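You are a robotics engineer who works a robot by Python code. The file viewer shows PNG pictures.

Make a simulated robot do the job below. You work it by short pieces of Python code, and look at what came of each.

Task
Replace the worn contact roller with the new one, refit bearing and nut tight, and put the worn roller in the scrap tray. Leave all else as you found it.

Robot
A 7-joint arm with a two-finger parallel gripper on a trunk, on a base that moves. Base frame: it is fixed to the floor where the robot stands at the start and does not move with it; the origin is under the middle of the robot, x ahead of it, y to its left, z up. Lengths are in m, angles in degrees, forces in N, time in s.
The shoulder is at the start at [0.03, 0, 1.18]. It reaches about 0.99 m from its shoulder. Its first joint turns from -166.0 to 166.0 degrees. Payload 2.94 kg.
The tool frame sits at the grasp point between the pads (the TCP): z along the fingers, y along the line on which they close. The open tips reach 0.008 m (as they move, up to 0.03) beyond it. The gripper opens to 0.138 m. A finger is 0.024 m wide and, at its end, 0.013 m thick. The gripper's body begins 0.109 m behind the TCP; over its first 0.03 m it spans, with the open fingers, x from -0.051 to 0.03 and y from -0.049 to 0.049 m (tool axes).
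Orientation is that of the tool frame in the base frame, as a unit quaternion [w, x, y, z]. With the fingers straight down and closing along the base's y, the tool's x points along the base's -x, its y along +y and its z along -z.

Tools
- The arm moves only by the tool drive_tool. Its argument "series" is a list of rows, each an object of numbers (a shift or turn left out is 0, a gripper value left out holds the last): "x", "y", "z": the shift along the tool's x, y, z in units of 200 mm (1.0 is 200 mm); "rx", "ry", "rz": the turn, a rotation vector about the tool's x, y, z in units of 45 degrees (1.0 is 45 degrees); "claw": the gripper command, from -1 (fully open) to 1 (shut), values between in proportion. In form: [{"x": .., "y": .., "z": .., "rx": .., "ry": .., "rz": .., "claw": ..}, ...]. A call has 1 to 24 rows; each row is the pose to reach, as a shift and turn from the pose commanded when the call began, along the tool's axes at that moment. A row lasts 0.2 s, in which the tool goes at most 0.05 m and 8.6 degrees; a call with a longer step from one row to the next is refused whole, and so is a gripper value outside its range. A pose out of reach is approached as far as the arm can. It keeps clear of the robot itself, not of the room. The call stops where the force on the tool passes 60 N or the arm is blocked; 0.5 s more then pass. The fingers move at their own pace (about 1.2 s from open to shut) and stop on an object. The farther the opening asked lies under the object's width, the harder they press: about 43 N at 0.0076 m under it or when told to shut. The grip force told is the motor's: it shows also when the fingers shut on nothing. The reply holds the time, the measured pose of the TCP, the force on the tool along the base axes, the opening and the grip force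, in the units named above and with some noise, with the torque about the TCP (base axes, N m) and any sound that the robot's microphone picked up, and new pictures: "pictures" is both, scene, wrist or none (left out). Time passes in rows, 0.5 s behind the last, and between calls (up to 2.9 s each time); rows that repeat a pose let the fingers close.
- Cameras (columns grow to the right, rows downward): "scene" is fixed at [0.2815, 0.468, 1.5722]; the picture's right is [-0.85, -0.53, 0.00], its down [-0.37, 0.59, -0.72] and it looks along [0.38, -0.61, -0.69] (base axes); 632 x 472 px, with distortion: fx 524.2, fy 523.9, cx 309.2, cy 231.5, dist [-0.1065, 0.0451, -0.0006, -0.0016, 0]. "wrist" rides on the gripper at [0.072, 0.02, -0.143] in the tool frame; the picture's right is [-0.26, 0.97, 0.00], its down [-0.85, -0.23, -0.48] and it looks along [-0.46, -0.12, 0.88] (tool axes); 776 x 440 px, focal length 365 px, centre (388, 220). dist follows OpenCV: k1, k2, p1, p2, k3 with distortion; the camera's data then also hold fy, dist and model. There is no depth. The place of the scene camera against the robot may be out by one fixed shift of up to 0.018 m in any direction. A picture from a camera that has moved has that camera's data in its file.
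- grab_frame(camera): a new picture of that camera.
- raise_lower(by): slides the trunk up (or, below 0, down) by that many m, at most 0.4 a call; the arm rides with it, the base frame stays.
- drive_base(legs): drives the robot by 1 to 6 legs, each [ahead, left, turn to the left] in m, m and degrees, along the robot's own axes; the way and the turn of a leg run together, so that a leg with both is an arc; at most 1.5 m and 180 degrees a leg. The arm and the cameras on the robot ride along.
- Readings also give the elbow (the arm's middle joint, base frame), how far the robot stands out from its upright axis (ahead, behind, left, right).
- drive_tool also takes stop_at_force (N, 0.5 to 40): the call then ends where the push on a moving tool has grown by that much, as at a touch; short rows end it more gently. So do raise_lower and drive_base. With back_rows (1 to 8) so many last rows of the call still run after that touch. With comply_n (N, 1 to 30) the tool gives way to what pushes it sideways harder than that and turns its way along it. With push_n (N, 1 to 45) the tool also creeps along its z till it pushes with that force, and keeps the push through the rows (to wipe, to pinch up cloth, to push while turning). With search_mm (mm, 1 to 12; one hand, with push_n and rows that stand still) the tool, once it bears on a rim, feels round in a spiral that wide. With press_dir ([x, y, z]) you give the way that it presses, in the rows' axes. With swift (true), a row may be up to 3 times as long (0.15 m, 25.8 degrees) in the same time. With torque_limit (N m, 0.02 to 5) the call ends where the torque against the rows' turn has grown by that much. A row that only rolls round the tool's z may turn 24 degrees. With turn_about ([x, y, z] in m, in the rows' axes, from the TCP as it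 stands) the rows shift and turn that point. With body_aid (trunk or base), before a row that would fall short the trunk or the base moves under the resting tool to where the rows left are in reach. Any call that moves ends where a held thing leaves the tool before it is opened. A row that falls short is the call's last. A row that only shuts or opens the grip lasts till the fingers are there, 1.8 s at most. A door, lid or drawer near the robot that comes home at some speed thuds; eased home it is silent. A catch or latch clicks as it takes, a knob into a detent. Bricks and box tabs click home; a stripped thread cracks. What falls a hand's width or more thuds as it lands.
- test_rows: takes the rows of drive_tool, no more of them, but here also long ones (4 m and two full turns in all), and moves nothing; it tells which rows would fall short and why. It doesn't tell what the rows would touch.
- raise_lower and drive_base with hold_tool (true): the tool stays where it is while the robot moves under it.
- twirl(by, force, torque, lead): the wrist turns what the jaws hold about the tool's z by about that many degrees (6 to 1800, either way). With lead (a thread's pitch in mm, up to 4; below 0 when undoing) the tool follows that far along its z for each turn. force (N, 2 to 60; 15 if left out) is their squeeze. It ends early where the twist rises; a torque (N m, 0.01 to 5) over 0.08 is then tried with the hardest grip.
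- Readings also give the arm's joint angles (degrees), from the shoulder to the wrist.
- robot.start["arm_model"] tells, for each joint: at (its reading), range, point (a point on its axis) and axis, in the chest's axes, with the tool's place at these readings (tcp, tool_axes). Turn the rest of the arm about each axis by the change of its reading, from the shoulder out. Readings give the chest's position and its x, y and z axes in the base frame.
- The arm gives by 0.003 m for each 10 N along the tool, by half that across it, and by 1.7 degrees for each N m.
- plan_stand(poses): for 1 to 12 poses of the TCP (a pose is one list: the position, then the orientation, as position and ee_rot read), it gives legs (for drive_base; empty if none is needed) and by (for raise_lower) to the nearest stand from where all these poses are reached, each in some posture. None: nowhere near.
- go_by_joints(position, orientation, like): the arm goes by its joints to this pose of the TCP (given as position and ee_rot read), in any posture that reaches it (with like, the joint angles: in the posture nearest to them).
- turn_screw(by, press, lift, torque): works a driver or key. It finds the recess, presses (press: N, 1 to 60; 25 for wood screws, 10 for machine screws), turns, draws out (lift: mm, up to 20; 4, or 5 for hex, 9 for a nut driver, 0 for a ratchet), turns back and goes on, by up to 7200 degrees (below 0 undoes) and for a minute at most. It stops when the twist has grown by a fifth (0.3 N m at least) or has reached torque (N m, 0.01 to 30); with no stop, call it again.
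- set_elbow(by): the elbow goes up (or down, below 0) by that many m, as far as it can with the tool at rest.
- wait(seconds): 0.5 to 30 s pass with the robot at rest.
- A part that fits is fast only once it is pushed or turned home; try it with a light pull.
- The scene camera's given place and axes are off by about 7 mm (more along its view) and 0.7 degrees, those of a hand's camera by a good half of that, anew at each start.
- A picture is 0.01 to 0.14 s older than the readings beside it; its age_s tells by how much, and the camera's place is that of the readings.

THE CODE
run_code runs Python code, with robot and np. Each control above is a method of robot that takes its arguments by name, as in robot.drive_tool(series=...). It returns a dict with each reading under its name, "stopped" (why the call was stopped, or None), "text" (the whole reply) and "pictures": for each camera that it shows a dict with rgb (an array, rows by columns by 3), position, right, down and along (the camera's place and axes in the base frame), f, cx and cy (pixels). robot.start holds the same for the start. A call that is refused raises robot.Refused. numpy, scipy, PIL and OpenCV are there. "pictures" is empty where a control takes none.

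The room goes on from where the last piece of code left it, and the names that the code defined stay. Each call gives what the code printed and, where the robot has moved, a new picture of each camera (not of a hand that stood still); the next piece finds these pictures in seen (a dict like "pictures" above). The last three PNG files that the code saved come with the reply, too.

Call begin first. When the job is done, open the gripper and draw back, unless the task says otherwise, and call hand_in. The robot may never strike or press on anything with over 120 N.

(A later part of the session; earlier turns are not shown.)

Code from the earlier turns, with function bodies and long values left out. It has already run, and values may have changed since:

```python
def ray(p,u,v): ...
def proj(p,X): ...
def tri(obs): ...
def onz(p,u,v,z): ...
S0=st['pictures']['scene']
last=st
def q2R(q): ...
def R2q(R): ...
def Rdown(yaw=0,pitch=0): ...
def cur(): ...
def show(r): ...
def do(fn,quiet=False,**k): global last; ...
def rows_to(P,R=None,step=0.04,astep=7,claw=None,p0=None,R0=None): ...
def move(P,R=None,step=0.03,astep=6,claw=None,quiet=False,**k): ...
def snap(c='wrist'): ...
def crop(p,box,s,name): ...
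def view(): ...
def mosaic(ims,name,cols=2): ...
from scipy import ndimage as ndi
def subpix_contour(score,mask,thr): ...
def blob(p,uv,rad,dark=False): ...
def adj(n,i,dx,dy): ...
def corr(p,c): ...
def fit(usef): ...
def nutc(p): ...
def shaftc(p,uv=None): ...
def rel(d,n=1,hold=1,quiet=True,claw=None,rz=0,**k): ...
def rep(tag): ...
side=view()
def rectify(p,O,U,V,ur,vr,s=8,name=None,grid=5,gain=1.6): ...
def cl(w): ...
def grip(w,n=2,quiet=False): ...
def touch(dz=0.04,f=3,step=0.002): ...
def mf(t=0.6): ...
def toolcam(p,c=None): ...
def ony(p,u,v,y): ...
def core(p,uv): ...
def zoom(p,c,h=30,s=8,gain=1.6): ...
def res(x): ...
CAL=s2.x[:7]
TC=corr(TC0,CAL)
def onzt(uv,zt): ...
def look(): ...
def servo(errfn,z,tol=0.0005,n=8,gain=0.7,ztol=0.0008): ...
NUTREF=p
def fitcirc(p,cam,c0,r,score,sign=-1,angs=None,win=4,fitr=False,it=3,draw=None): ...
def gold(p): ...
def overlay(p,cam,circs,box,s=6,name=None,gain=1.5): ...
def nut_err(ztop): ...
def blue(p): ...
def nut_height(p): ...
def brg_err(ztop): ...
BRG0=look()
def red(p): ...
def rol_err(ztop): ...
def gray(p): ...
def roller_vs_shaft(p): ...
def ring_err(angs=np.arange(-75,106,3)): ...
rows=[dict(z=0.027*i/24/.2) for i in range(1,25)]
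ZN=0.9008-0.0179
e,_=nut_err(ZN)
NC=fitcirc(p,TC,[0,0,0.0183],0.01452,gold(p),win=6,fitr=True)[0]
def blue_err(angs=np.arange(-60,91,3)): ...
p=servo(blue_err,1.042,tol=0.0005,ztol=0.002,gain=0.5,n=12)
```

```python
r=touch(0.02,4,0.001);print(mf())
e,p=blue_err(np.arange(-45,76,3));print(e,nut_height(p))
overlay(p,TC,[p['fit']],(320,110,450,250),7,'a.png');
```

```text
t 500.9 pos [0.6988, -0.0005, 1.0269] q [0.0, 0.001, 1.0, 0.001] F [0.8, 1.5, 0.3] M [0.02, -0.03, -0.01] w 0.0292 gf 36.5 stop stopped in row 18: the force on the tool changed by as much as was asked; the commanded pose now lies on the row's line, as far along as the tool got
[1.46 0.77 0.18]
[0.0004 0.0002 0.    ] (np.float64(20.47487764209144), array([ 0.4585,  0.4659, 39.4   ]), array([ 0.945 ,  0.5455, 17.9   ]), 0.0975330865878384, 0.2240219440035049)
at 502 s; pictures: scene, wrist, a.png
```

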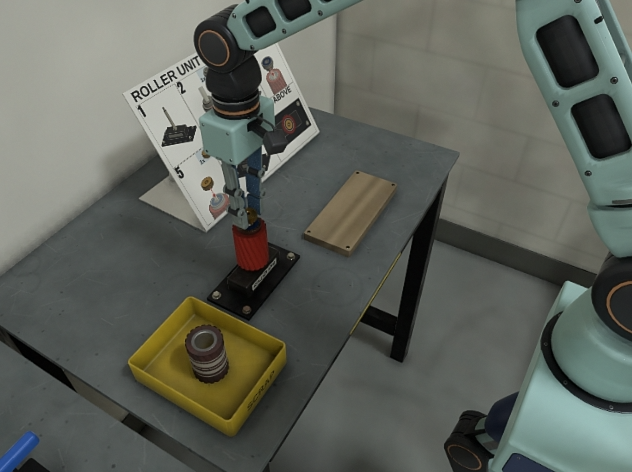

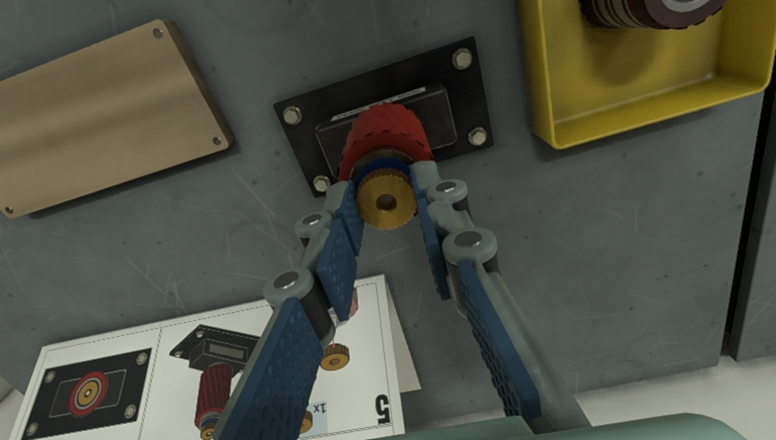

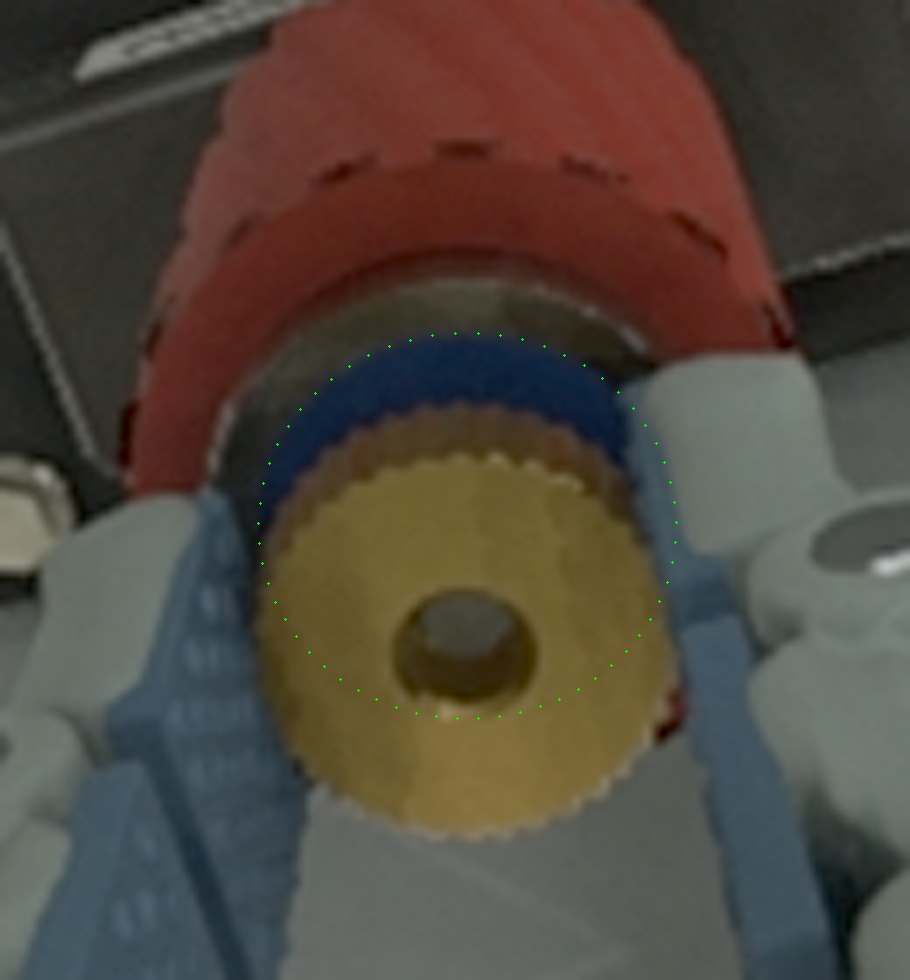

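```python
grip(0.042)
p=servo(lambda:nut_err(1.0085),1.0265,tol=0.0005,ztol=0.0008,gain=0.5,n=16)
print(nut_height(p))
grip(0.034,quiet=True);grip(0.023);print(mf())
for k in range(2):
    r=do('drive_tool',series=[dict(rz=7.5*i/45) for i in range(1,11)],push_n=3,torque_limit=0.15)
    if r['stopped']: break
print(r['text']);print(mf())
p=look();print(nut_height(p));crop(p,(300,120,480,280),6,'a.png')
```

```text
t 502.3 pos [0.6985, -0.0005, 1.0263] q [-0.004, 0.001, 1.0, -0.001] F [-0.3, -0.5, 0.0] M [-0.01, 0.02, 0.0] w 0.0424 gf 0.1 stop None
err [-1.21  1.63  0.2 ] [0.6985, -0.0005, 1.0263]
err [-0.67  1.33 -1.9 ] [0.6984, 0.0002, 1.0284]
err [ 1.24  0.02 -0.7 ] [0.6987, -0.0003, 1.0272]
err [ 0.24 -0.5   0.5 ] [0.6984, 0.0011, 1.026]
err [-0.85  1.46 -0.1 ] [0.6988, 0.0002, 1.0266]
err [ 0.06  0.44 -0.2 ] [0.699, 0.0016, 1.0267]
(np.float64(20.871318547512534), array([-0.1143,  0.5527, 39.2   ]), array([ 0.1147,  0.5011, 17.9   ]), 0.07984921774377565, 0.16424605873680548)
t 506.6 pos [0.6989, 0.0016, 1.0266] q [-0.001, 0.002, 1.0, 0.0] F [0.1, 0.1, -0.7] M [-0.01, 0.03, 0.0] w 0.0295 gf 25.4 stop None
[ 0.   -0.1   0.08]
t 509.7 pos [0.6994, 0.0002, 1.0257] q [0.0, 0.611, 0.791, 0.001] F [1.6, 1.3, 2.2] M [0.04, -0.09, 0.03] w 0.0295 gf 25.3 stop None
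t 512.2 pos [0.7003, 0.0004, 1.0253] q [0.002, 0.967, 0.255, 0.001] F [3.7, -0.8, 1.7] M [0.06, -0.05, -0.01] w 0.0295 gf 24.6 stop None
time_s: 512.2
position: [0.7003, 0.0004, 1.0253]
ee_rot: [0.002, 0.967, 0.255, 0.001]
wrist_force: [3.7, -0.8, 1.7]
moment: [0.06, -0.05, -0.01]
grip_width: 0.0295
finger_force: 24.6
joint angles: [-18.1, 35.7, -25.4, 89.4, 17.0, 58.6, 138.3]
elbow: [0.3902, 0.0603, 1.4513]
joints allow a turn about the tool's z of: [60.0, -360.0]
trunk travel left (down, up): [-0.397, 0.056]
robot x, y, heading: [0.13, -0.0004, -0.4]
stands out: [0.664, 0.283, 0.283, 0.283]
chest position: [0.1303, -0.0002, 1.1769]
chest axes: [[1.0, -0.0025, -0.0002], [0.0025, 1.0, 0.0], [0.0002, 0.0, 1.0]]
[ 4.12 -0.55  2.56]
(np.float64(20.596883211926485), array([-0.0371,  0.0647, 37.8   ]), array([-0.431 ,  0.2152, 17.9   ]), 0.09743170380232917, 0.12234474902933605)
at 513 s; pictures: scene, wrist, a.png
```

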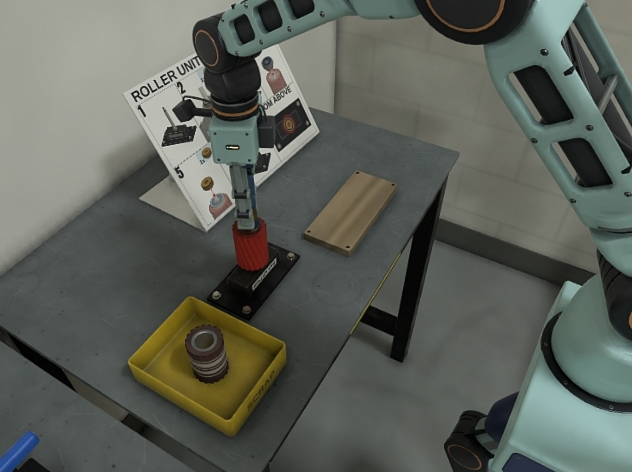

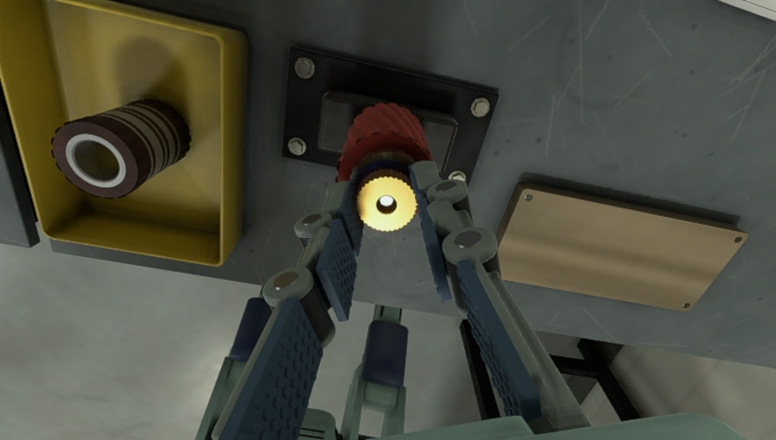

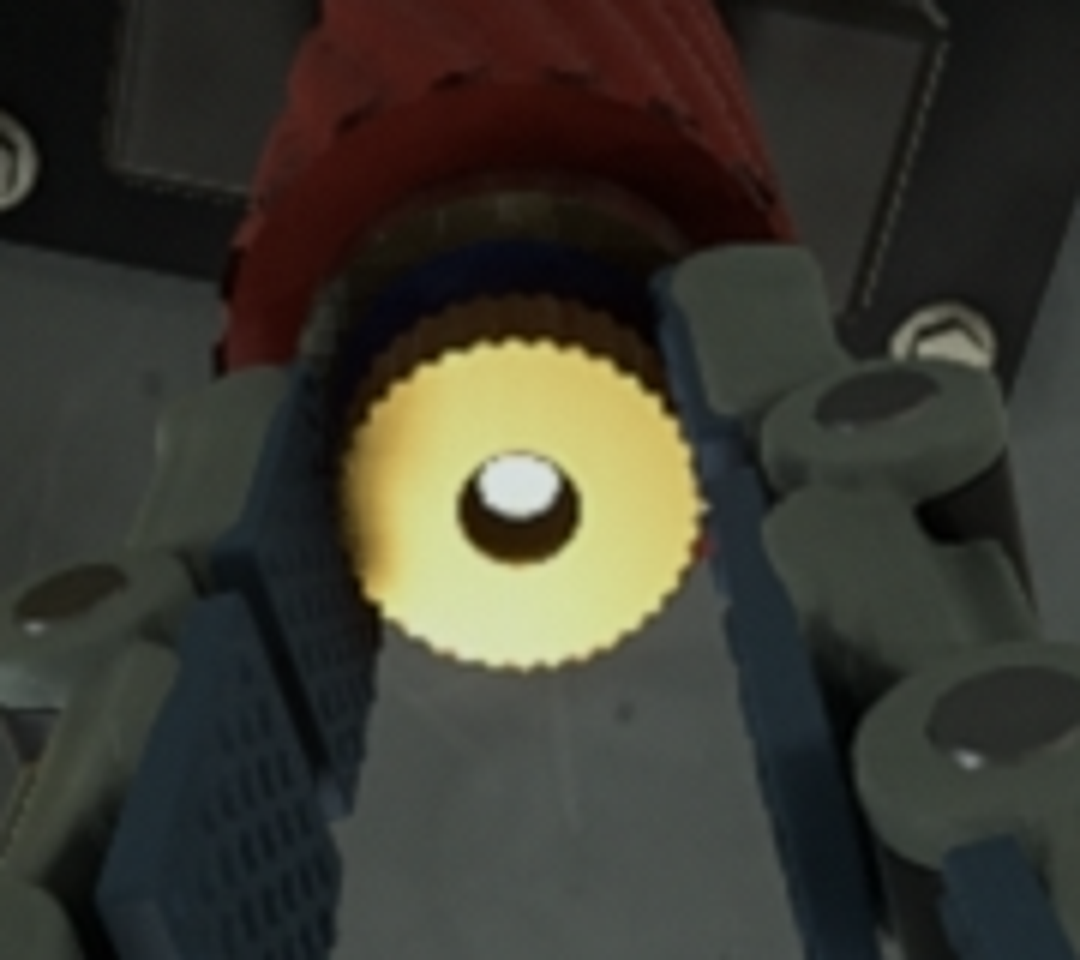

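```python
grip(0.042)
do('drive_tool',series=[dict(rz=-15*i/45) for i in range(1,14)]+[dict(rz=-195/45)])
move([0.6995,0.0005,1.026],Rdown(45))
p=servo(lambda:nut_err(1.008),1.026,tol=0.0007,ztol=0.0008,gain=0.5,n=12)
print(nut_height(p))
r=do('twirl',by=720,force=20,lead=1.05)
print(r['text'])
p=look();print(nut_height(p));crop(p,(300,120,480,280),6,'a.png')
```

```text
t 513.9 pos [0.7003, 0.0003, 1.0252] q [0.0, 0.968, 0.253, 0.001] F [0.0, -0.5, 0.1] M [0.01, 0.04, 0.01] w 0.0425 gf 0.2 stop None
t 517.0 pos [0.6996, -0.0001, 1.0237] q [0.0, -0.382, 0.924, 0.0] F [-0.7, -0.7, 0.5] M [0.0, 0.01, 0.01] w 0.0425 gf 0.0 stop None
t 517.6 pos [0.6995, 0.0014, 1.0268] q [0.001, -0.381, 0.925, 0.0] F [-0.1, 0.1, -0.7] M [0.0, 0.01, -0.03] w 0.0425 gf 0.1 stop None
err [ 0.46 -1.42 -0.8 ] [0.6995, 0.0014, 1.0268]
err [-0.29 -0.67 -0.5 ] [0.6993, -0.0007, 1.0265]
err [-0.65  0.48  2.  ] [0.6998, -0.0008, 1.024]
err [ 0.67 -0.   -0.6 ] [0.6993, 0.0003, 1.0266]
(np.float64(20.144849457316177), array([-0.6729, -0.3009, 39.1   ]), array([-0.1053, -0.4194, 17.9   ]), 0.06645352892279088, 0.13102499485696883)
t 556.2 pos [0.6999, -0.0006, 1.0256] q [-0.006, 0.926, 0.378, 0.002] F [0.0, 0.4, 1.0] M [-0.01, -0.01, -0.02] w 0.0445 gf 0.3 stop None
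time_s: 556.2
position: [0.6999, -0.0006, 1.0256]
ee_rot: [-0.006, 0.926, 0.378, 0.002]
wrist_force: [0.0, 0.4, 1.0]
mean force: [0.06, -0.35, 0.12]
moment: [-0.01, -0.01, -0.02]
grip_width: 0.0445
finger_force: 0.3
joint angles: [-20.4, 36.7, -29.8, 89.5, 21.0, 59.4, 120.2]
elbow: [0.3891, 0.0667, 1.4481]
trunk travel left (down, up): [-0.397, 0.056]
robot x, y, heading: [0.13, -0.0004, -0.4]
stands out: [0.658, 0.283, 0.283, 0.283]
chest position: [0.1301, -0.0001, 1.1769]
chest axes: [[1.0, -0.0024, 0.0], [0.0024, 1.0, 0.0], [0.0, 0.0, 1.0]]
fingers rolled: 720.0
strokes: 5
(np.float64(18.2996198164648), array([ 0.5166, -0.0643, 38.1   ]), array([ 1.3773,  0.2158, 17.9   ]), 0.08191844199224238, 0.16289070159161265)
at 556 s; pictures: scene, wrist, a.png
```

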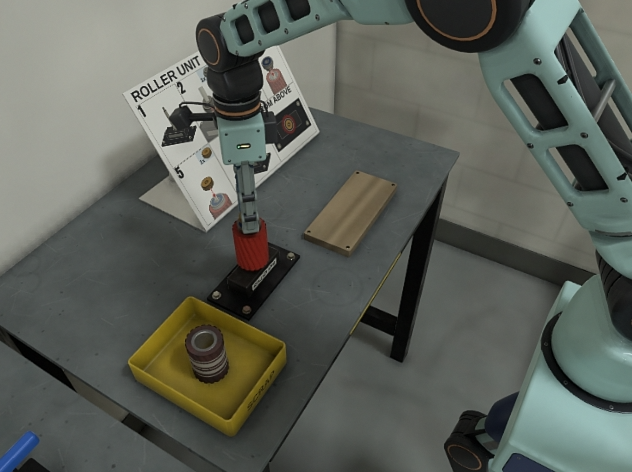

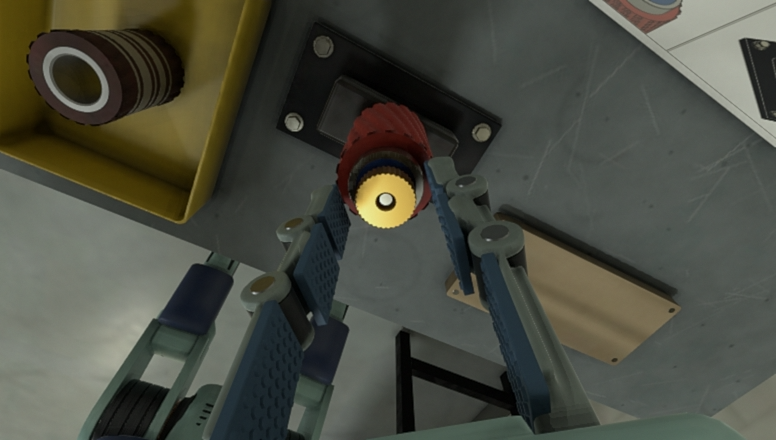

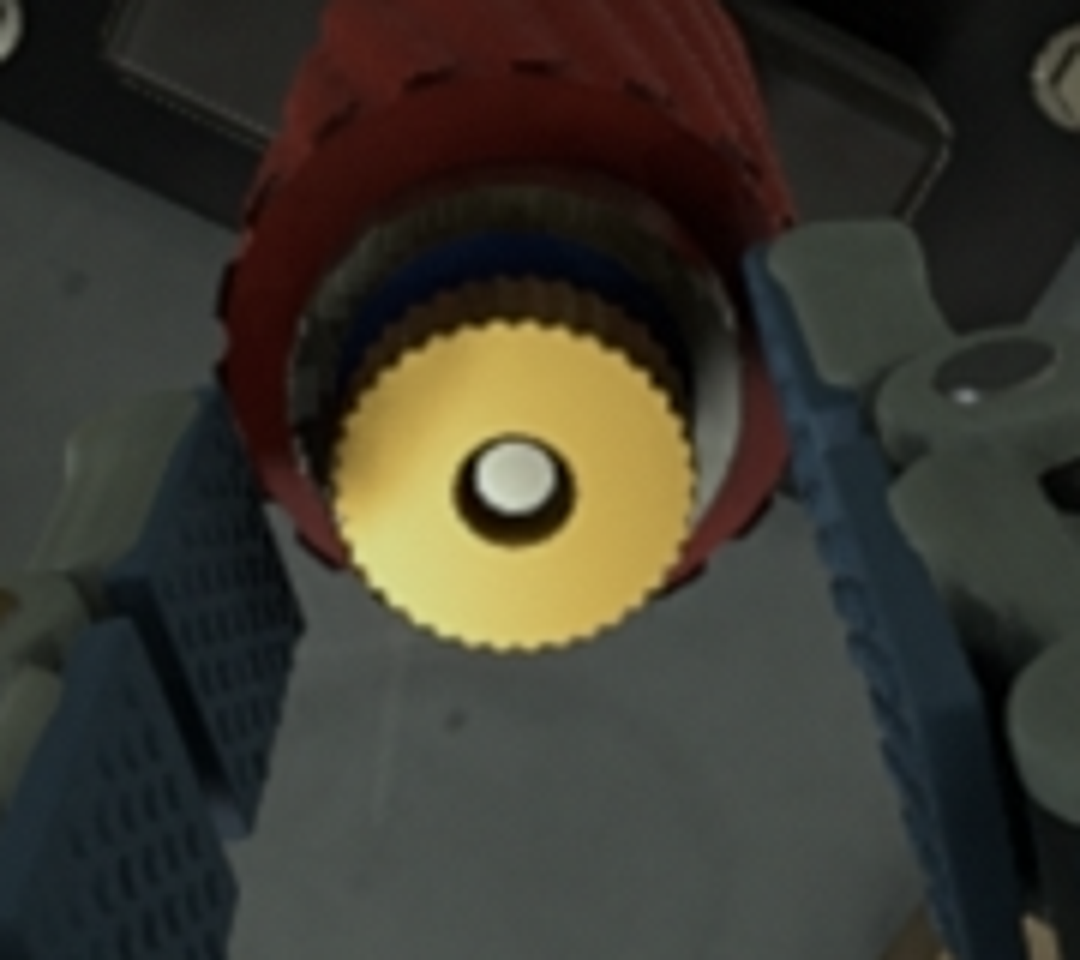

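```python
do('drive_tool',series=[dict(rz=-15*i/45) for i in range(1,13)]+[dict(rz=-180/45)])
move([0.6995,0.0003,1.024],Rdown(45))
p=servo(lambda:nut_err(1.0062),1.024,tol=0.0007,ztol=0.0008,gain=0.5,n=12)
print(nut_height(p))
r=do('twirl',by=1200,force=20,lead=1.0)
print(r['text'])
p=look();print(nut_height(p));crop(p,(300,120,480,280),6,'a.png')
```

```text
t 559.0 pos [0.6983, -0.0003, 1.025] q [0.002, -0.38, 0.925, 0.004] F [0.5, -0.3, 0.3] M [0.0, 0.0, 0.01] w 0.0438 gf 0.0 stop None
t 559.8 pos [0.6989, 0.0001, 1.0232] q [-0.002, -0.379, 0.925, -0.003] F [-0.1, 0.4, -0.2] M [0.01, -0.02, -0.01] w 0.0444 gf 0.4 stop None
err [-1.1  -1.06  0.8 ] [0.6989, 0.0001, 1.0232]
err [-0.07 -0.71  0.5 ] [0.6996, 0.0001, 1.0235]
err [-0.13 -0.62  0.4 ] [0.6997, 0.0, 1.0236]
(np.float64(17.308469445369873), array([-0.1624, -0.2392, 36.1   ]), array([ 0.3277, -0.3835, 17.9   ]), 0.08199129188080599, 0.08892145068325075)
t 602.2 pos [0.7004, -0.0019, 1.0226] q [-0.003, 0.641, 0.768, -0.002] F [0.3, -0.1, 0.2] M [0.01, 0.0, 0.01] w 0.0431 gf 0.1 stop it turns too hard, or the strokes slip, at about 0.51 N m
time_s: 602.2
position: [0.7004, -0.0019, 1.0226]
ee_rot: [-0.003, 0.641, 0.768, -0.002]
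wrist_force: [0.3, -0.1, 0.2]
mean force: [0.17, 0.09, 0.04]
moment: [0.01, 0.0, 0.01]
grip_width: 0.0431
finger_force: 0.1
joint angles: [-12.0, 35.1, -17.0, 88.9, 11.4, 58.1, 71.5]
elbow: [0.392, 0.0375, 1.4554]
trunk travel left (down, up): [-0.397, 0.056]
robot x, y, heading: [0.13, -0.0004, -0.4]
stands out: [0.624, 0.283, 0.283, 0.283]
chest position: [0.1301, -0.0001, 1.1769]
chest axes: [[1.0, -0.0024, 0.0], [0.0024, 1.0, 0.0], [0.0, 0.0, 1.0]]
fingers rolled: 558.0
strokes: 6
stopped: it turns too hard, or the strokes slip, at about 0.51 N m
(np.float64(16.118658719652984), array([ 1.133 ,  0.0796, 35.1   ]), array([ 1.6262,  0.2206, 17.9   ]), 0.11002479991250001, 0.17652968400806507)
at 602 s; pictures: scene, wrist, a.png
```

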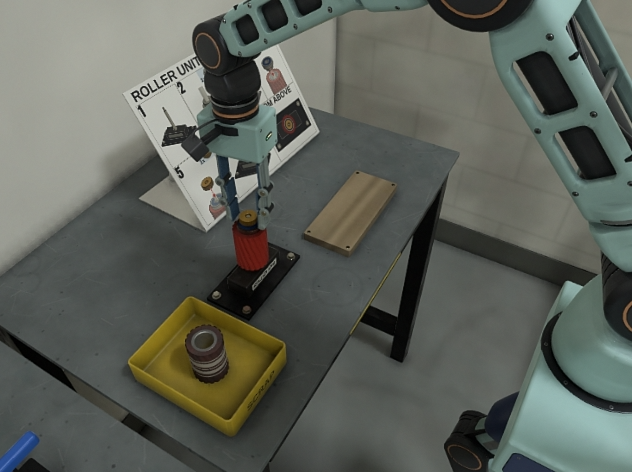

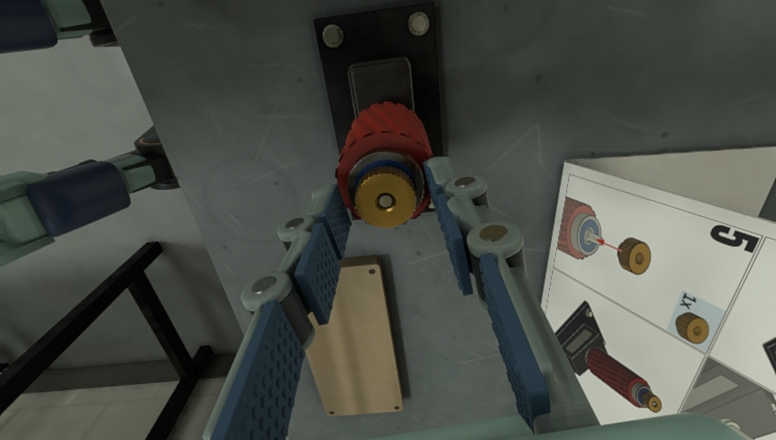

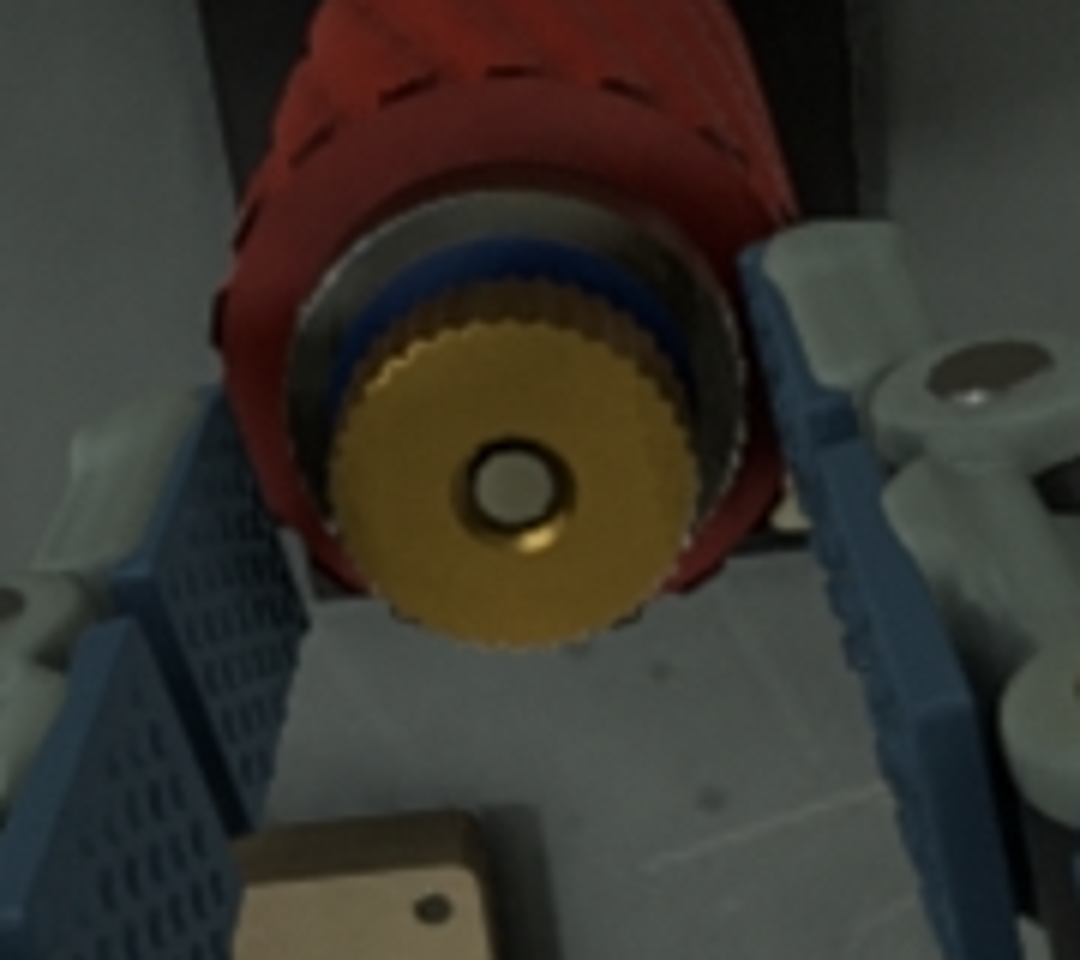

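```python
move([0.6995,0.0003,1.0215],Rdown(0))
p=servo(lambda:nut_err(1.0035),1.0214,tol=0.0005,ztol=0.0008,gain=0.5,n=16)
print(nut_height(p),nut_height(NUTREF))
mosaic([zoom(NUTREF,(385,195),55,7),zoom(p,(385,195),55,7)],'a.png')
grip(0.034,quiet=True);grip(0.021);print(mf())
for i in range(8):
    r=do('drive_tool',series=[dict(rz=0.4/45),dict(rz=0.8/45),dict(rz=0.8/45)])
    m=np.mean([do('wait',seconds=0.5,quiet=True)['moment'][2] for _ in range(3)]);print('   Mz',round(m,3))
    if abs(m)>0.42: break
print(r['text'])
```

```text
t 605.4 pos [0.6996, 0.0003, 1.0205] q [-0.002, 0.002, 1.0, -0.002] F [-0.1, -0.1, 0.5] M [-0.02, 0.01, 0.03] w 0.0431 gf 0.0 stop None
err [-0.72 -0.86  0.9 ] [0.6996, 0.0003, 1.0205]
err [-0.13 -1.23 -1.4 ] [0.6998, 0.0024, 1.0228]
err [ 1.34 -0.51 -1.2 ] [0.6989, 0.0008, 1.0226]
err [-0.21 -0.78  1.4 ] [0.6999, 0.002, 1.02]
err [-0.71  0.14  0.5 ] [0.7001, 0.0008, 1.0209]
err [ 0.06 -0.04  0.7 ] [0.6994, -0.0005, 1.0207]
(np.float64(15.917249536663181), array([-0.1136,  0.0351, 33.2   ]), array([-0.3848, -0.1115, 17.9   ]), 0.07936863881908077, 0.09424940404649174) (np.float64(15.670874088188096), array([-0.2168, -0.294 , 33.9   ]), array([-0.1062, -0.0978, 17.9   ]), 0.05906223192413321, 0.09386603083249154)
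t 610.0 pos [0.6994, -0.0007, 1.0206] q [-0.001, 0.003, 1.0, -0.002] F [-0.4, 0.8, -0.6] M [0.0, 0.01, 0.04] w 0.0292 gf 41.7 stop None
[ 0.1   0.23 -0.24]
t 611.8 pos [0.6994, -0.0007, 1.0206] q [-0.003, 0.004, 1.0, -0.001] F [-1.0, 0.0, -1.4] M [-0.05, 0.04, 0.18] w 0.0292 gf 41.8 stop None
   Mz 0.167
t 614.2 pos [0.6994, -0.0007, 1.0206] q [-0.001, 0.011, 1.0, -0.002] F [2.8, -1.3, -1.1] M [-0.02, -0.04, 0.25] w 0.0292 gf 41.2 stop None
   Mz 0.207
t 616.4 pos [0.6992, -0.0007, 1.0206] q [-0.001, 0.017, 1.0, 0.0] F [1.4, 1.1, -2.9] M [0.04, -0.04, 0.24] w 0.0287 gf 41.1 stop None
   Mz 0.237
t 618.6 pos [0.6991, -0.0007, 1.0206] q [-0.001, 0.025, 1.0, -0.001] F [0.3, 1.2, 0.0] M [-0.03, -0.03, 0.32] w 0.0287 gf 41.3 stop None
   Mz 0.273
t 620.8 pos [0.6991, -0.0007, 1.0206] q [-0.001, 0.03, 1.0, -0.001] F [-0.8, 0.4, 0.7] M [0.02, -0.01, 0.3] w 0.0287 gf 41.0 stop None
   Mz 0.257
t 623.0 pos [0.6991, -0.0007, 1.0206] q [-0.001, 0.038, 0.999, -0.001] F [0.0, -0.1, 0.5] M [-0.02, -0.03, 0.31] w 0.0287 gf 41.1 stop None
   Mz 0.247
t 625.2 pos [0.6992, -0.0007, 1.0206] q [-0.001, 0.047, 0.999, -0.001] F [0.7, 1.8, 0.3] M [0.01, -0.01, 0.27] w 0.0287 gf 41.6 stop None
   Mz 0.267
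t 627.4 pos [0.6992, -0.0007, 1.0206] q [-0.001, 0.052, 0.999, -0.001] F [-0.7, 0.3, -0.5] M [-0.01, -0.03, 0.29] w 0.0291 gf 41.7 stop None
   Mz 0.243
time_s: 627.4
position: [0.6992, -0.0007, 1.0206]
ee_rot: [-0.001, 0.052, 0.999, -0.001]
wrist_force: [-0.7, 0.3, -0.5]
moment: [-0.01, -0.03, 0.29]
grip_width: 0.0291
finger_force: 41.7
joint angles: [-0.6, 33.8, -0.5, 89.7, 0.3, 56.7, 5.7]
elbow: [0.3865, 0.0012, 1.456]
joints allow a turn about the tool's z of: [200.0, -220.0]
trunk travel left (down, up): [-0.397, 0.056]
robot x, y, heading: [0.13, -0.0004, -0.4]
stands out: [0.622, 0.283, 0.283, 0.283]
chest position: [0.1304, -0.0007, 1.1768]
chest axes: [[1.0, -0.0025, -0.0002], [0.0025, 1.0, -0.0001], [0.0002, 0.0001, 1.0]]
at 629 s; pictures: scene, wrist, a.png
```

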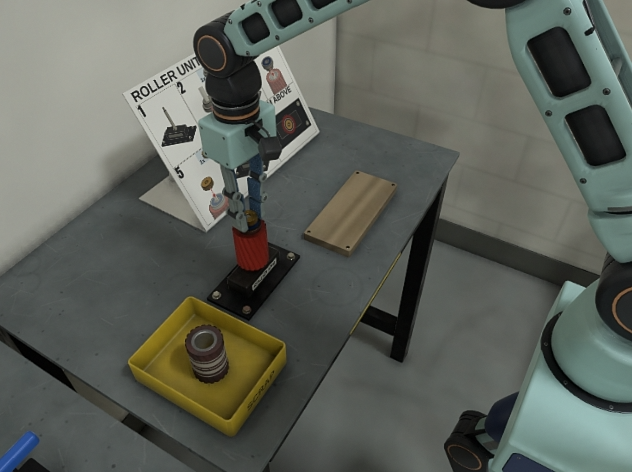

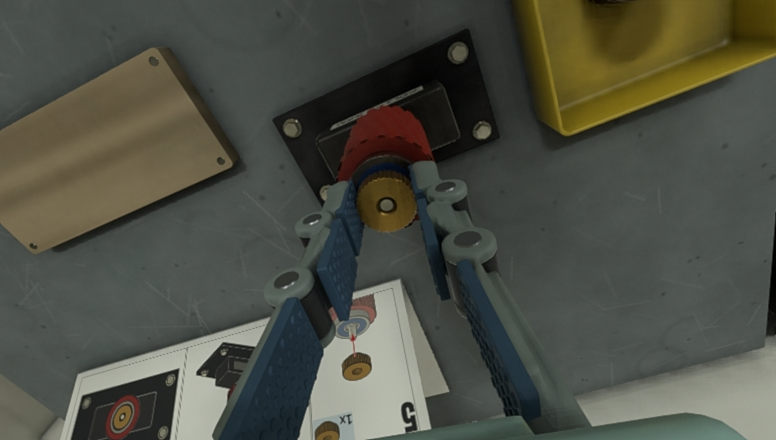

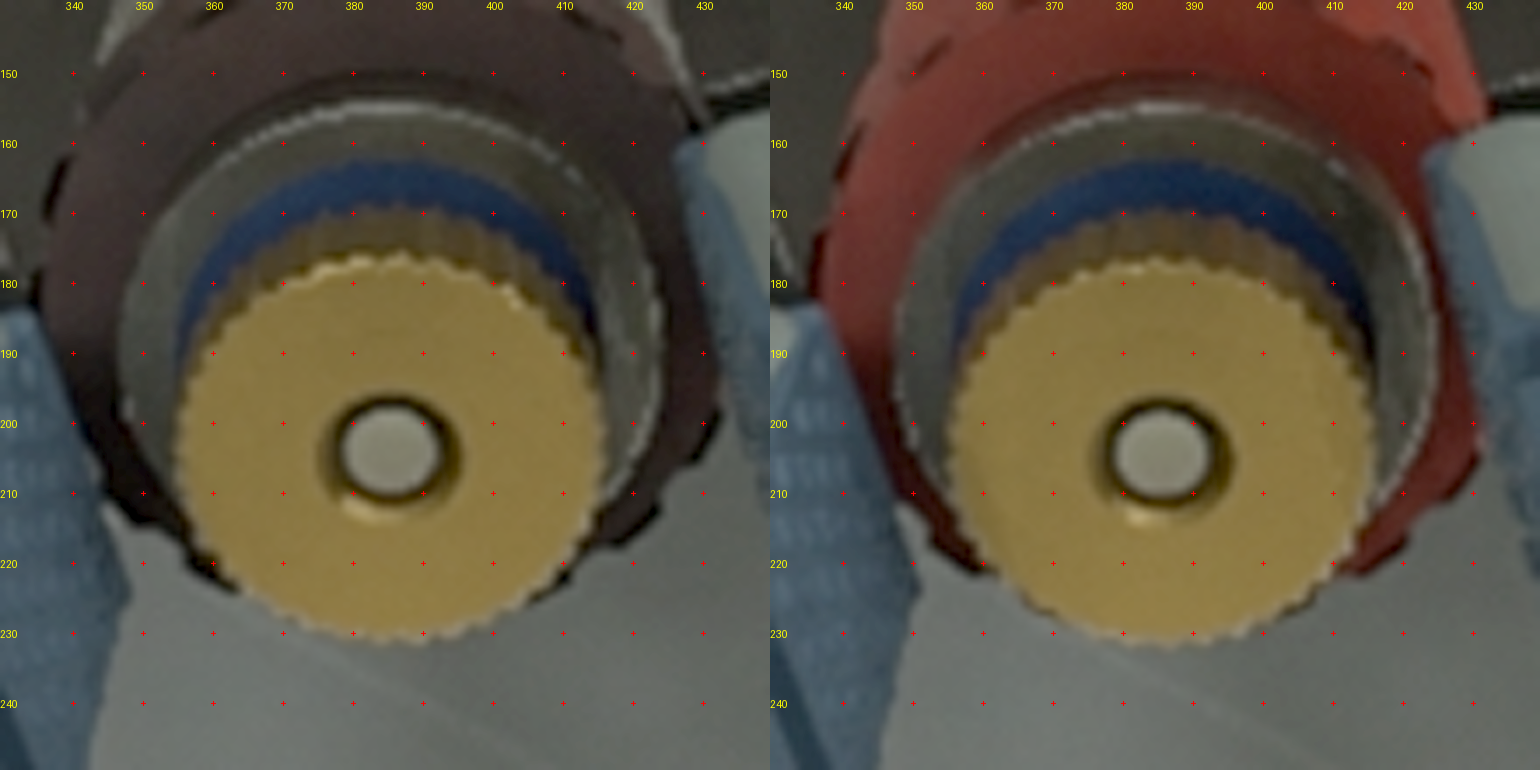

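```python
def knurl(p):
    c,r,q=fitcirc(p,TC,[0,0,0.0175],0.01452,gold(p),win=4)
    A=np.radians(np.arange(130,260,0.5));S=gold(p)
    v=0
    for rr in (0.0143,0.0146,0.0149):
        uv=proj(TC,c+rr*np.stack([np.cos(A),np.sin(A),0*A],1));v=v+ndi.map_coordinates(S,[uv[:,1],uv[:,0]],order=3)
    v=v-ndi.gaussian_filter1d(v,20);v*=np.hanning(len(v))
    return {n:(v*np.exp(-1j*n*A)).sum() for n in range(24,60)}
k=knurl(look());NT=max(k,key=lambda n:abs(k[n]));print(NT,{n:round(abs(a)) for n,a in k.items() if abs(n-NT)<4})
def ph(p): return round(float(np.degrees(np.angle(knurl(p)[NT]))/NT),2)
print('phase',ph(look()))
for i in range(8):
    r=do('drive_tool',series=[dict(rz=1.5/45),dict(rz=3/45),dict(rz=3/45)],torque_limit=0.4)
    print('  phase',ph(look()), [l for l in r['text'].split('\n') if 'sound' in l or 'heard' in l])
    if r['moment'][2]>0.55 or r['stopped']: break
```

```text
37 {34: 277, 35: 383, 36: 452, 37: 462, 38: 408, 39: 311, 40: 202}
phase 3.8
t 629.6 pos [0.6998, -0.0007, 1.0206] q [-0.002, 0.077, 0.997, -0.001] F [-0.4, 0.1, 0.6] M [0.01, -0.04, 0.44] w 0.0291 gf 41.2 stop None
  phase -3.41 []
t 630.3 pos [0.6997, -0.0007, 1.0206] q [-0.002, 0.102, 0.995, -0.001] F [-0.4, 1.2, -0.6] M [0.01, 0.0, 0.42] w 0.0295 gf 41.2 stop None
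  phase -0.88 []
t 631.0 pos [0.6994, -0.0005, 1.0204] q [-0.002, 0.13, 0.992, -0.001] F [-0.1, -1.9, -0.1] M [-0.01, -0.03, 0.41] w 0.0295 gf 40.4 stop None
  phase 2.57 []
t 631.7 pos [0.6993, -0.0004, 1.0202] q [-0.002, 0.157, 0.988, -0.001] F [-0.3, -0.6, -1.0] M [0.01, -0.03, 0.32] w 0.0295 gf 41.6 stop None
  phase -4.27 []
t 632.4 pos [0.7007, 0.0006, 1.0204] q [-0.003, 0.183, 0.983, -0.003] F [-1.3, -0.2, 0.4] M [-0.1, 0.07, 0.3] w 0.0295 gf 41.1 stop None
  phase -1.82 []
t 633.6 pos [0.7005, 0.0006, 1.0201] q [-0.003, 0.209, 0.978, -0.001] F [-0.3, -0.2, -2.5] M [-0.04, 0.0, 0.21] w 0.0295 gf 40.6 stop None
  phase 1.57 []
t 634.4 pos [0.7005, 0.0007, 1.0201] q [-0.004, 0.233, 0.972, 0.0] F [-2.5, -0.4, -3.2] M [-0.04, 0.02, 0.34] w 0.0295 gf 40.6 stop None
  phase 4.1 []
t 635.0 pos [0.7006, 0.0008, 1.02] q [-0.001, 0.256, 0.967, -0.002] F [-2.4, -0.2, -4.3] M [-0.01, 0.09, 0.47] w 0.0295 gf 41.2 stop None
  phase -2.83 []
at 635 s; pictures: scene, wrist
```

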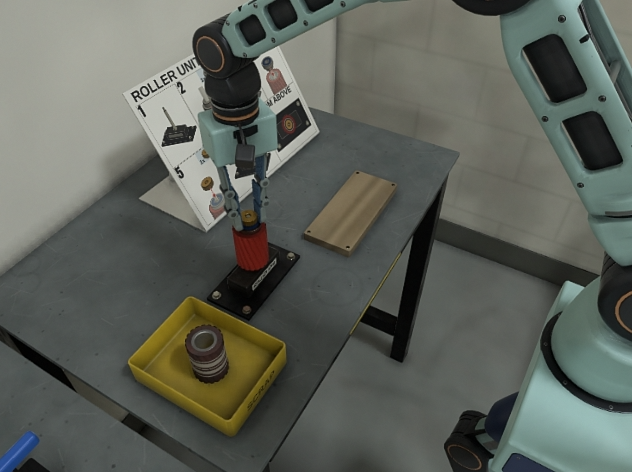

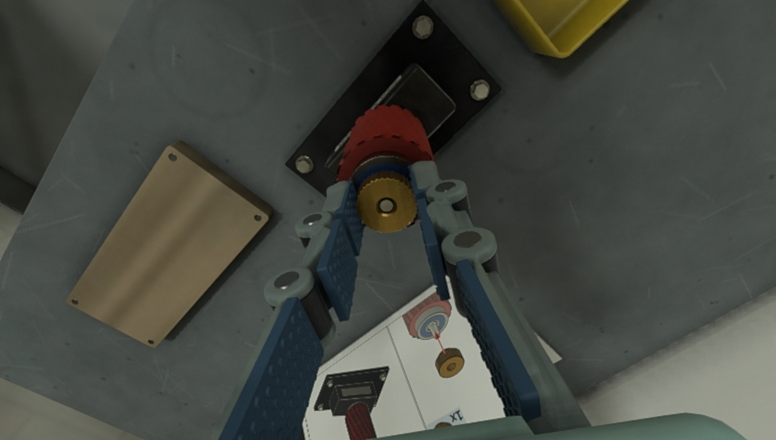

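```python
grip(0.05)
rel([0,0,0.06],6,quiet=False)
move([0.66,0.0,1.10],Rdown(0),claw=-1)
move([0.64,0.0,1.07],Rdown(0,-45))
move([0.66,0.0,1.0],Rdown(0,-50))
side2=view()
a=rectify(corr(side,CAL),[0.6995,0,0],[0,-1,0],[0,0,1],(-45,45),(865,1020),8)
b=rectify(corr(side2,CAL),[0.6995,0,0],[0,-1,0],[0,0,1],(-45,45),(865,1020),8)
mosaic([a,b],'a.png')
```

```text
t 636.7 pos [0.7007, 0.0007, 1.0205] q [-0.001, 0.265, 0.964, -0.002] F [0.4, -0.2, -0.3] M [0.04, 0.0, 0.0] w 0.0497 gf 0.0 stop None
t 638.3 pos [0.6993, 0.001, 1.0812] q [0.0, 0.265, 0.964, -0.002] F [0.4, -0.8, 0.1] M [-0.03, 0.04, 0.01] w 0.0497 gf 0.1 stop None
t 640.0 pos [0.6593, -0.0004, 1.1001] q [0.0, -0.004, 1.0, -0.002] F [0.3, -0.2, 0.2] M [-0.04, -0.01, 0.05] w 0.138 gf 0.0 stop None
t 642.0 pos [0.639, -0.0001, 1.0684] q [0.386, 0.004, 0.923, 0.003] F [0.1, 0.4, 0.0] M [0.0, 0.03, 0.0] w 0.138 gf 0.1 stop None
t 643.1 pos [0.6588, 0.0015, 0.9999] q [0.421, -0.001, 0.907, 0.001] F [0.1, 0.5, 1.4] M [0.0, -0.01, 0.01] w 0.138 gf 0.1 stop None
at 644 s; pictures: scene, wrist, a.png
```

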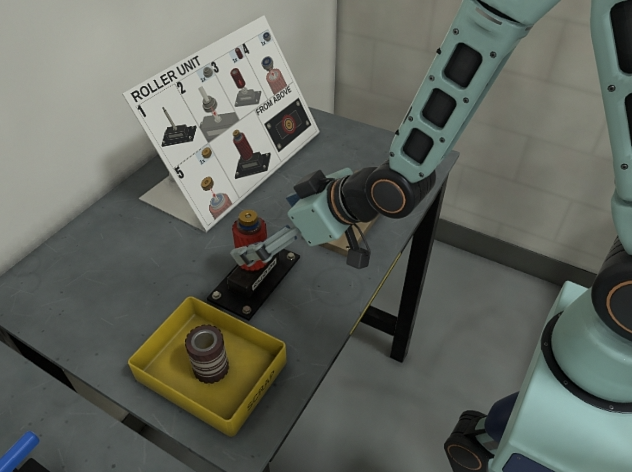

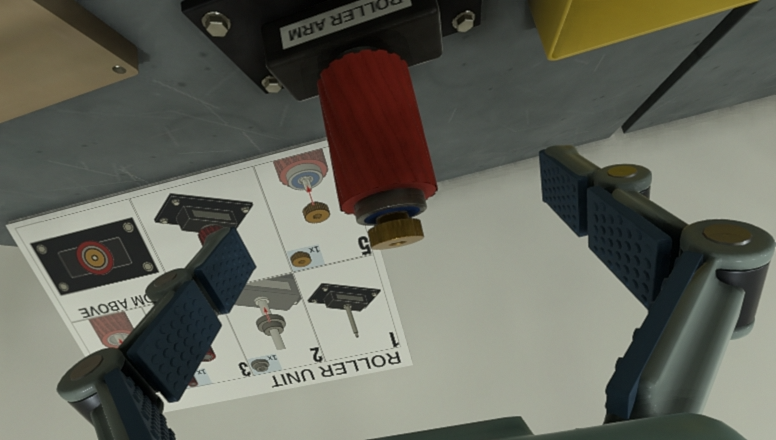

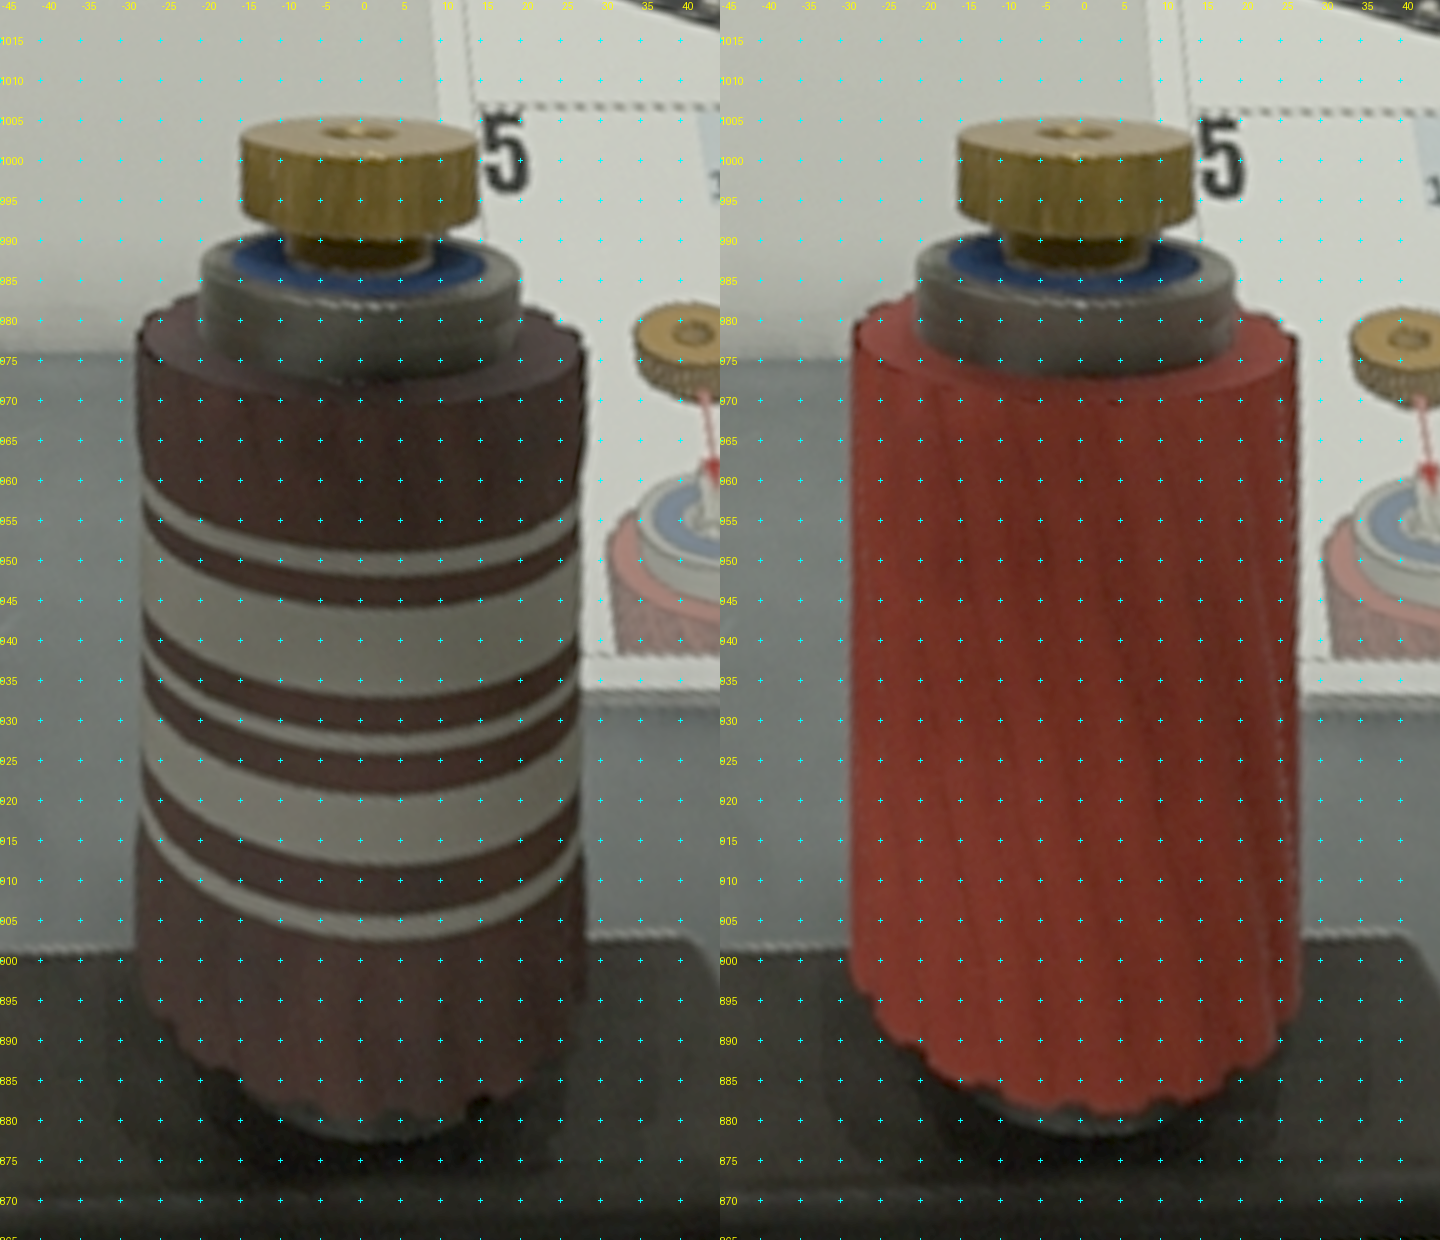

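```python
move([0.62,0.0,1.07],Rdown(0,-42))
move([0.56,-0.08,1.13],Rdown(0))
move([0.52,-0.19,1.12],Rdown(0))
r=do('drive_base',legs=[[-0.13,0,0]])
do('wait',seconds=2)
s1=snap('scene')
d=np.abs(s1['rgb'].astype(int)-S0['rgb'].astype(int)).max(2)
mosaic([S0['rgb'],s1['rgb'],np.repeat(np.clip(d*3,0,255).astype(np.uint8)[...,None],3,2)],'a.png')
```

```text
t 644.7 pos [0.6194, 0.0012, 1.0695] q [0.36, 0.002, 0.933, 0.0] F [1.1, 0.8, -0.4] M [-0.01, 0.02, 0.02] w 0.138 gf 0.0 stop None
t 646.9 pos [0.562, -0.0825, 1.1325] q [-0.001, -0.001, 1.0, 0.0] F [0.2, -0.6, -0.1] M [-0.01, -0.01, 0.01] w 0.138 gf 0.0 stop None
t 648.1 pos [0.5209, -0.1886, 1.1195] q [0.0, -0.002, 1.0, 0.001] F [-0.1, 0.2, 0.7] M [0.0, -0.02, 0.0] w 0.138 gf 0.0 stop None
t 649.6 pos [0.3915, -0.1893, 1.1199] q [0.0, 0.0, 1.0, 0.0] F [0.5, -0.4, 0.5] M [0.01, -0.01, -0.04] w 0.138 gf 0.1 stop None
t 651.6 pos [0.3912, -0.1894, 1.1198] q [0.0, 0.0, 1.0, 0.0] F [0.2, 0.4, 0.0] M [-0.01, -0.02, -0.01] w 0.138 gf 0.1 stop None
at 652 s; pictures: scene, wrist, a.png
```

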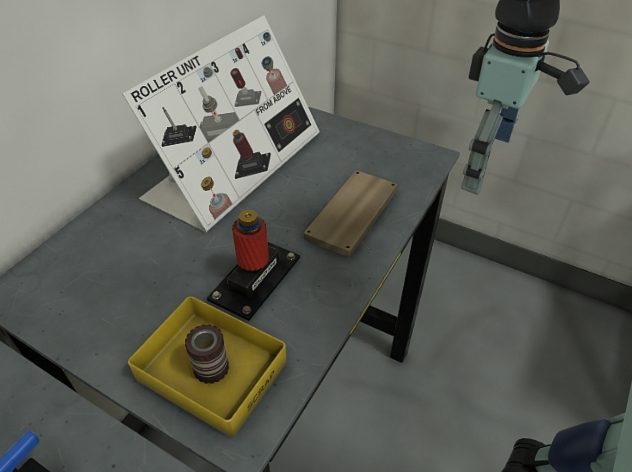

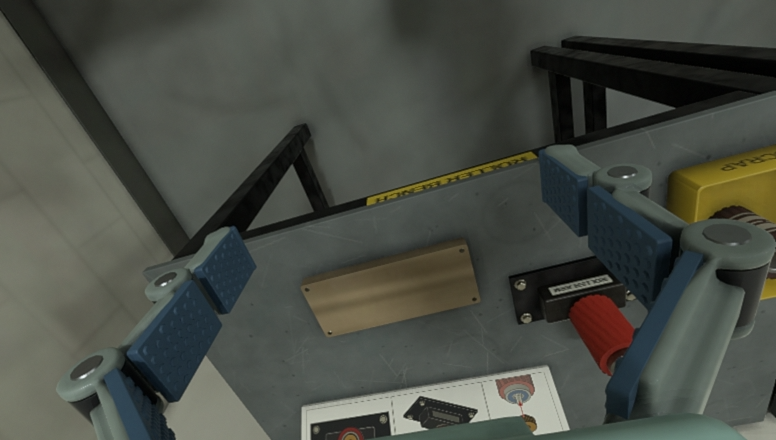

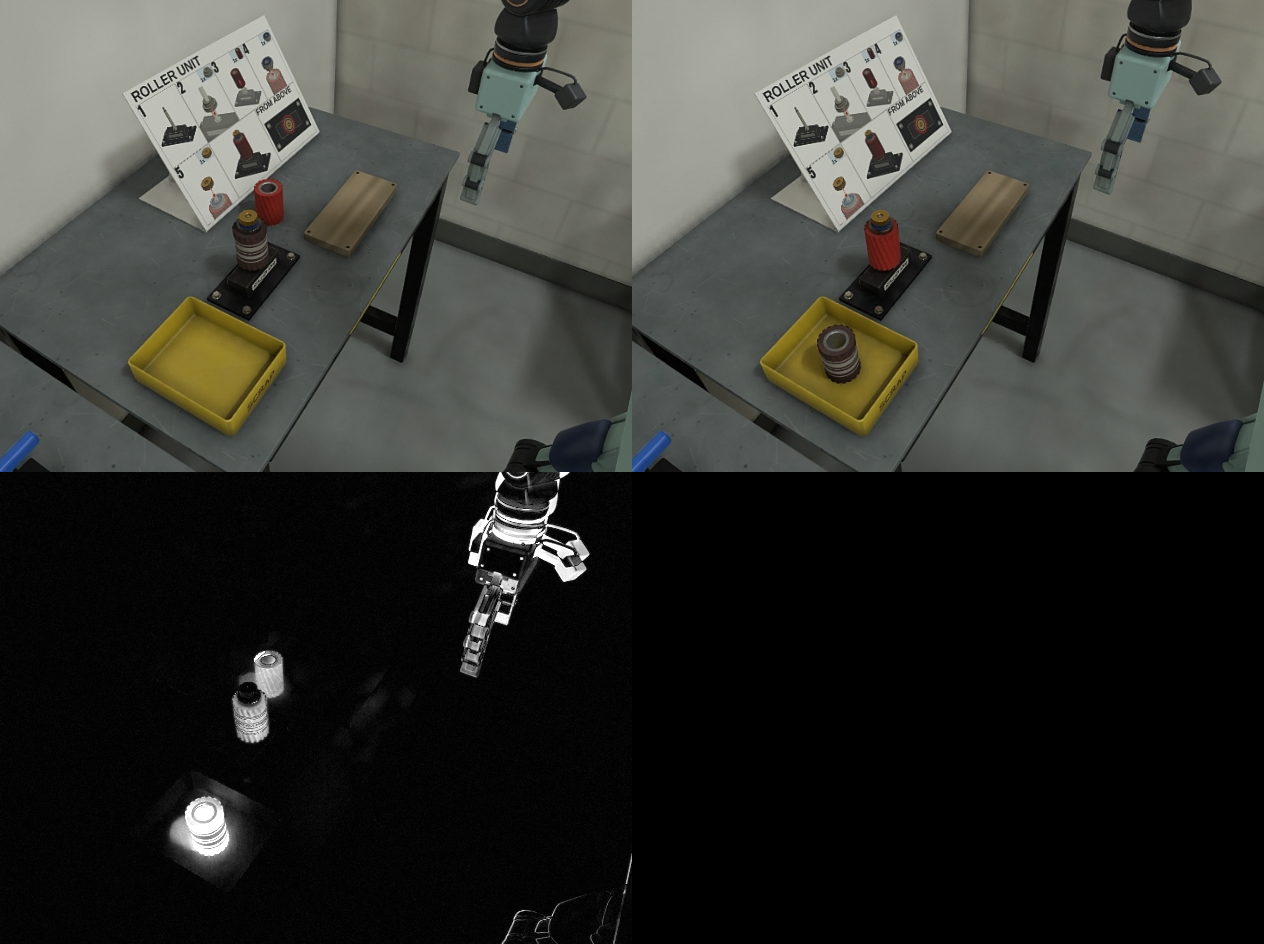

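Request:
hand_in()

```text
Handed in.
```

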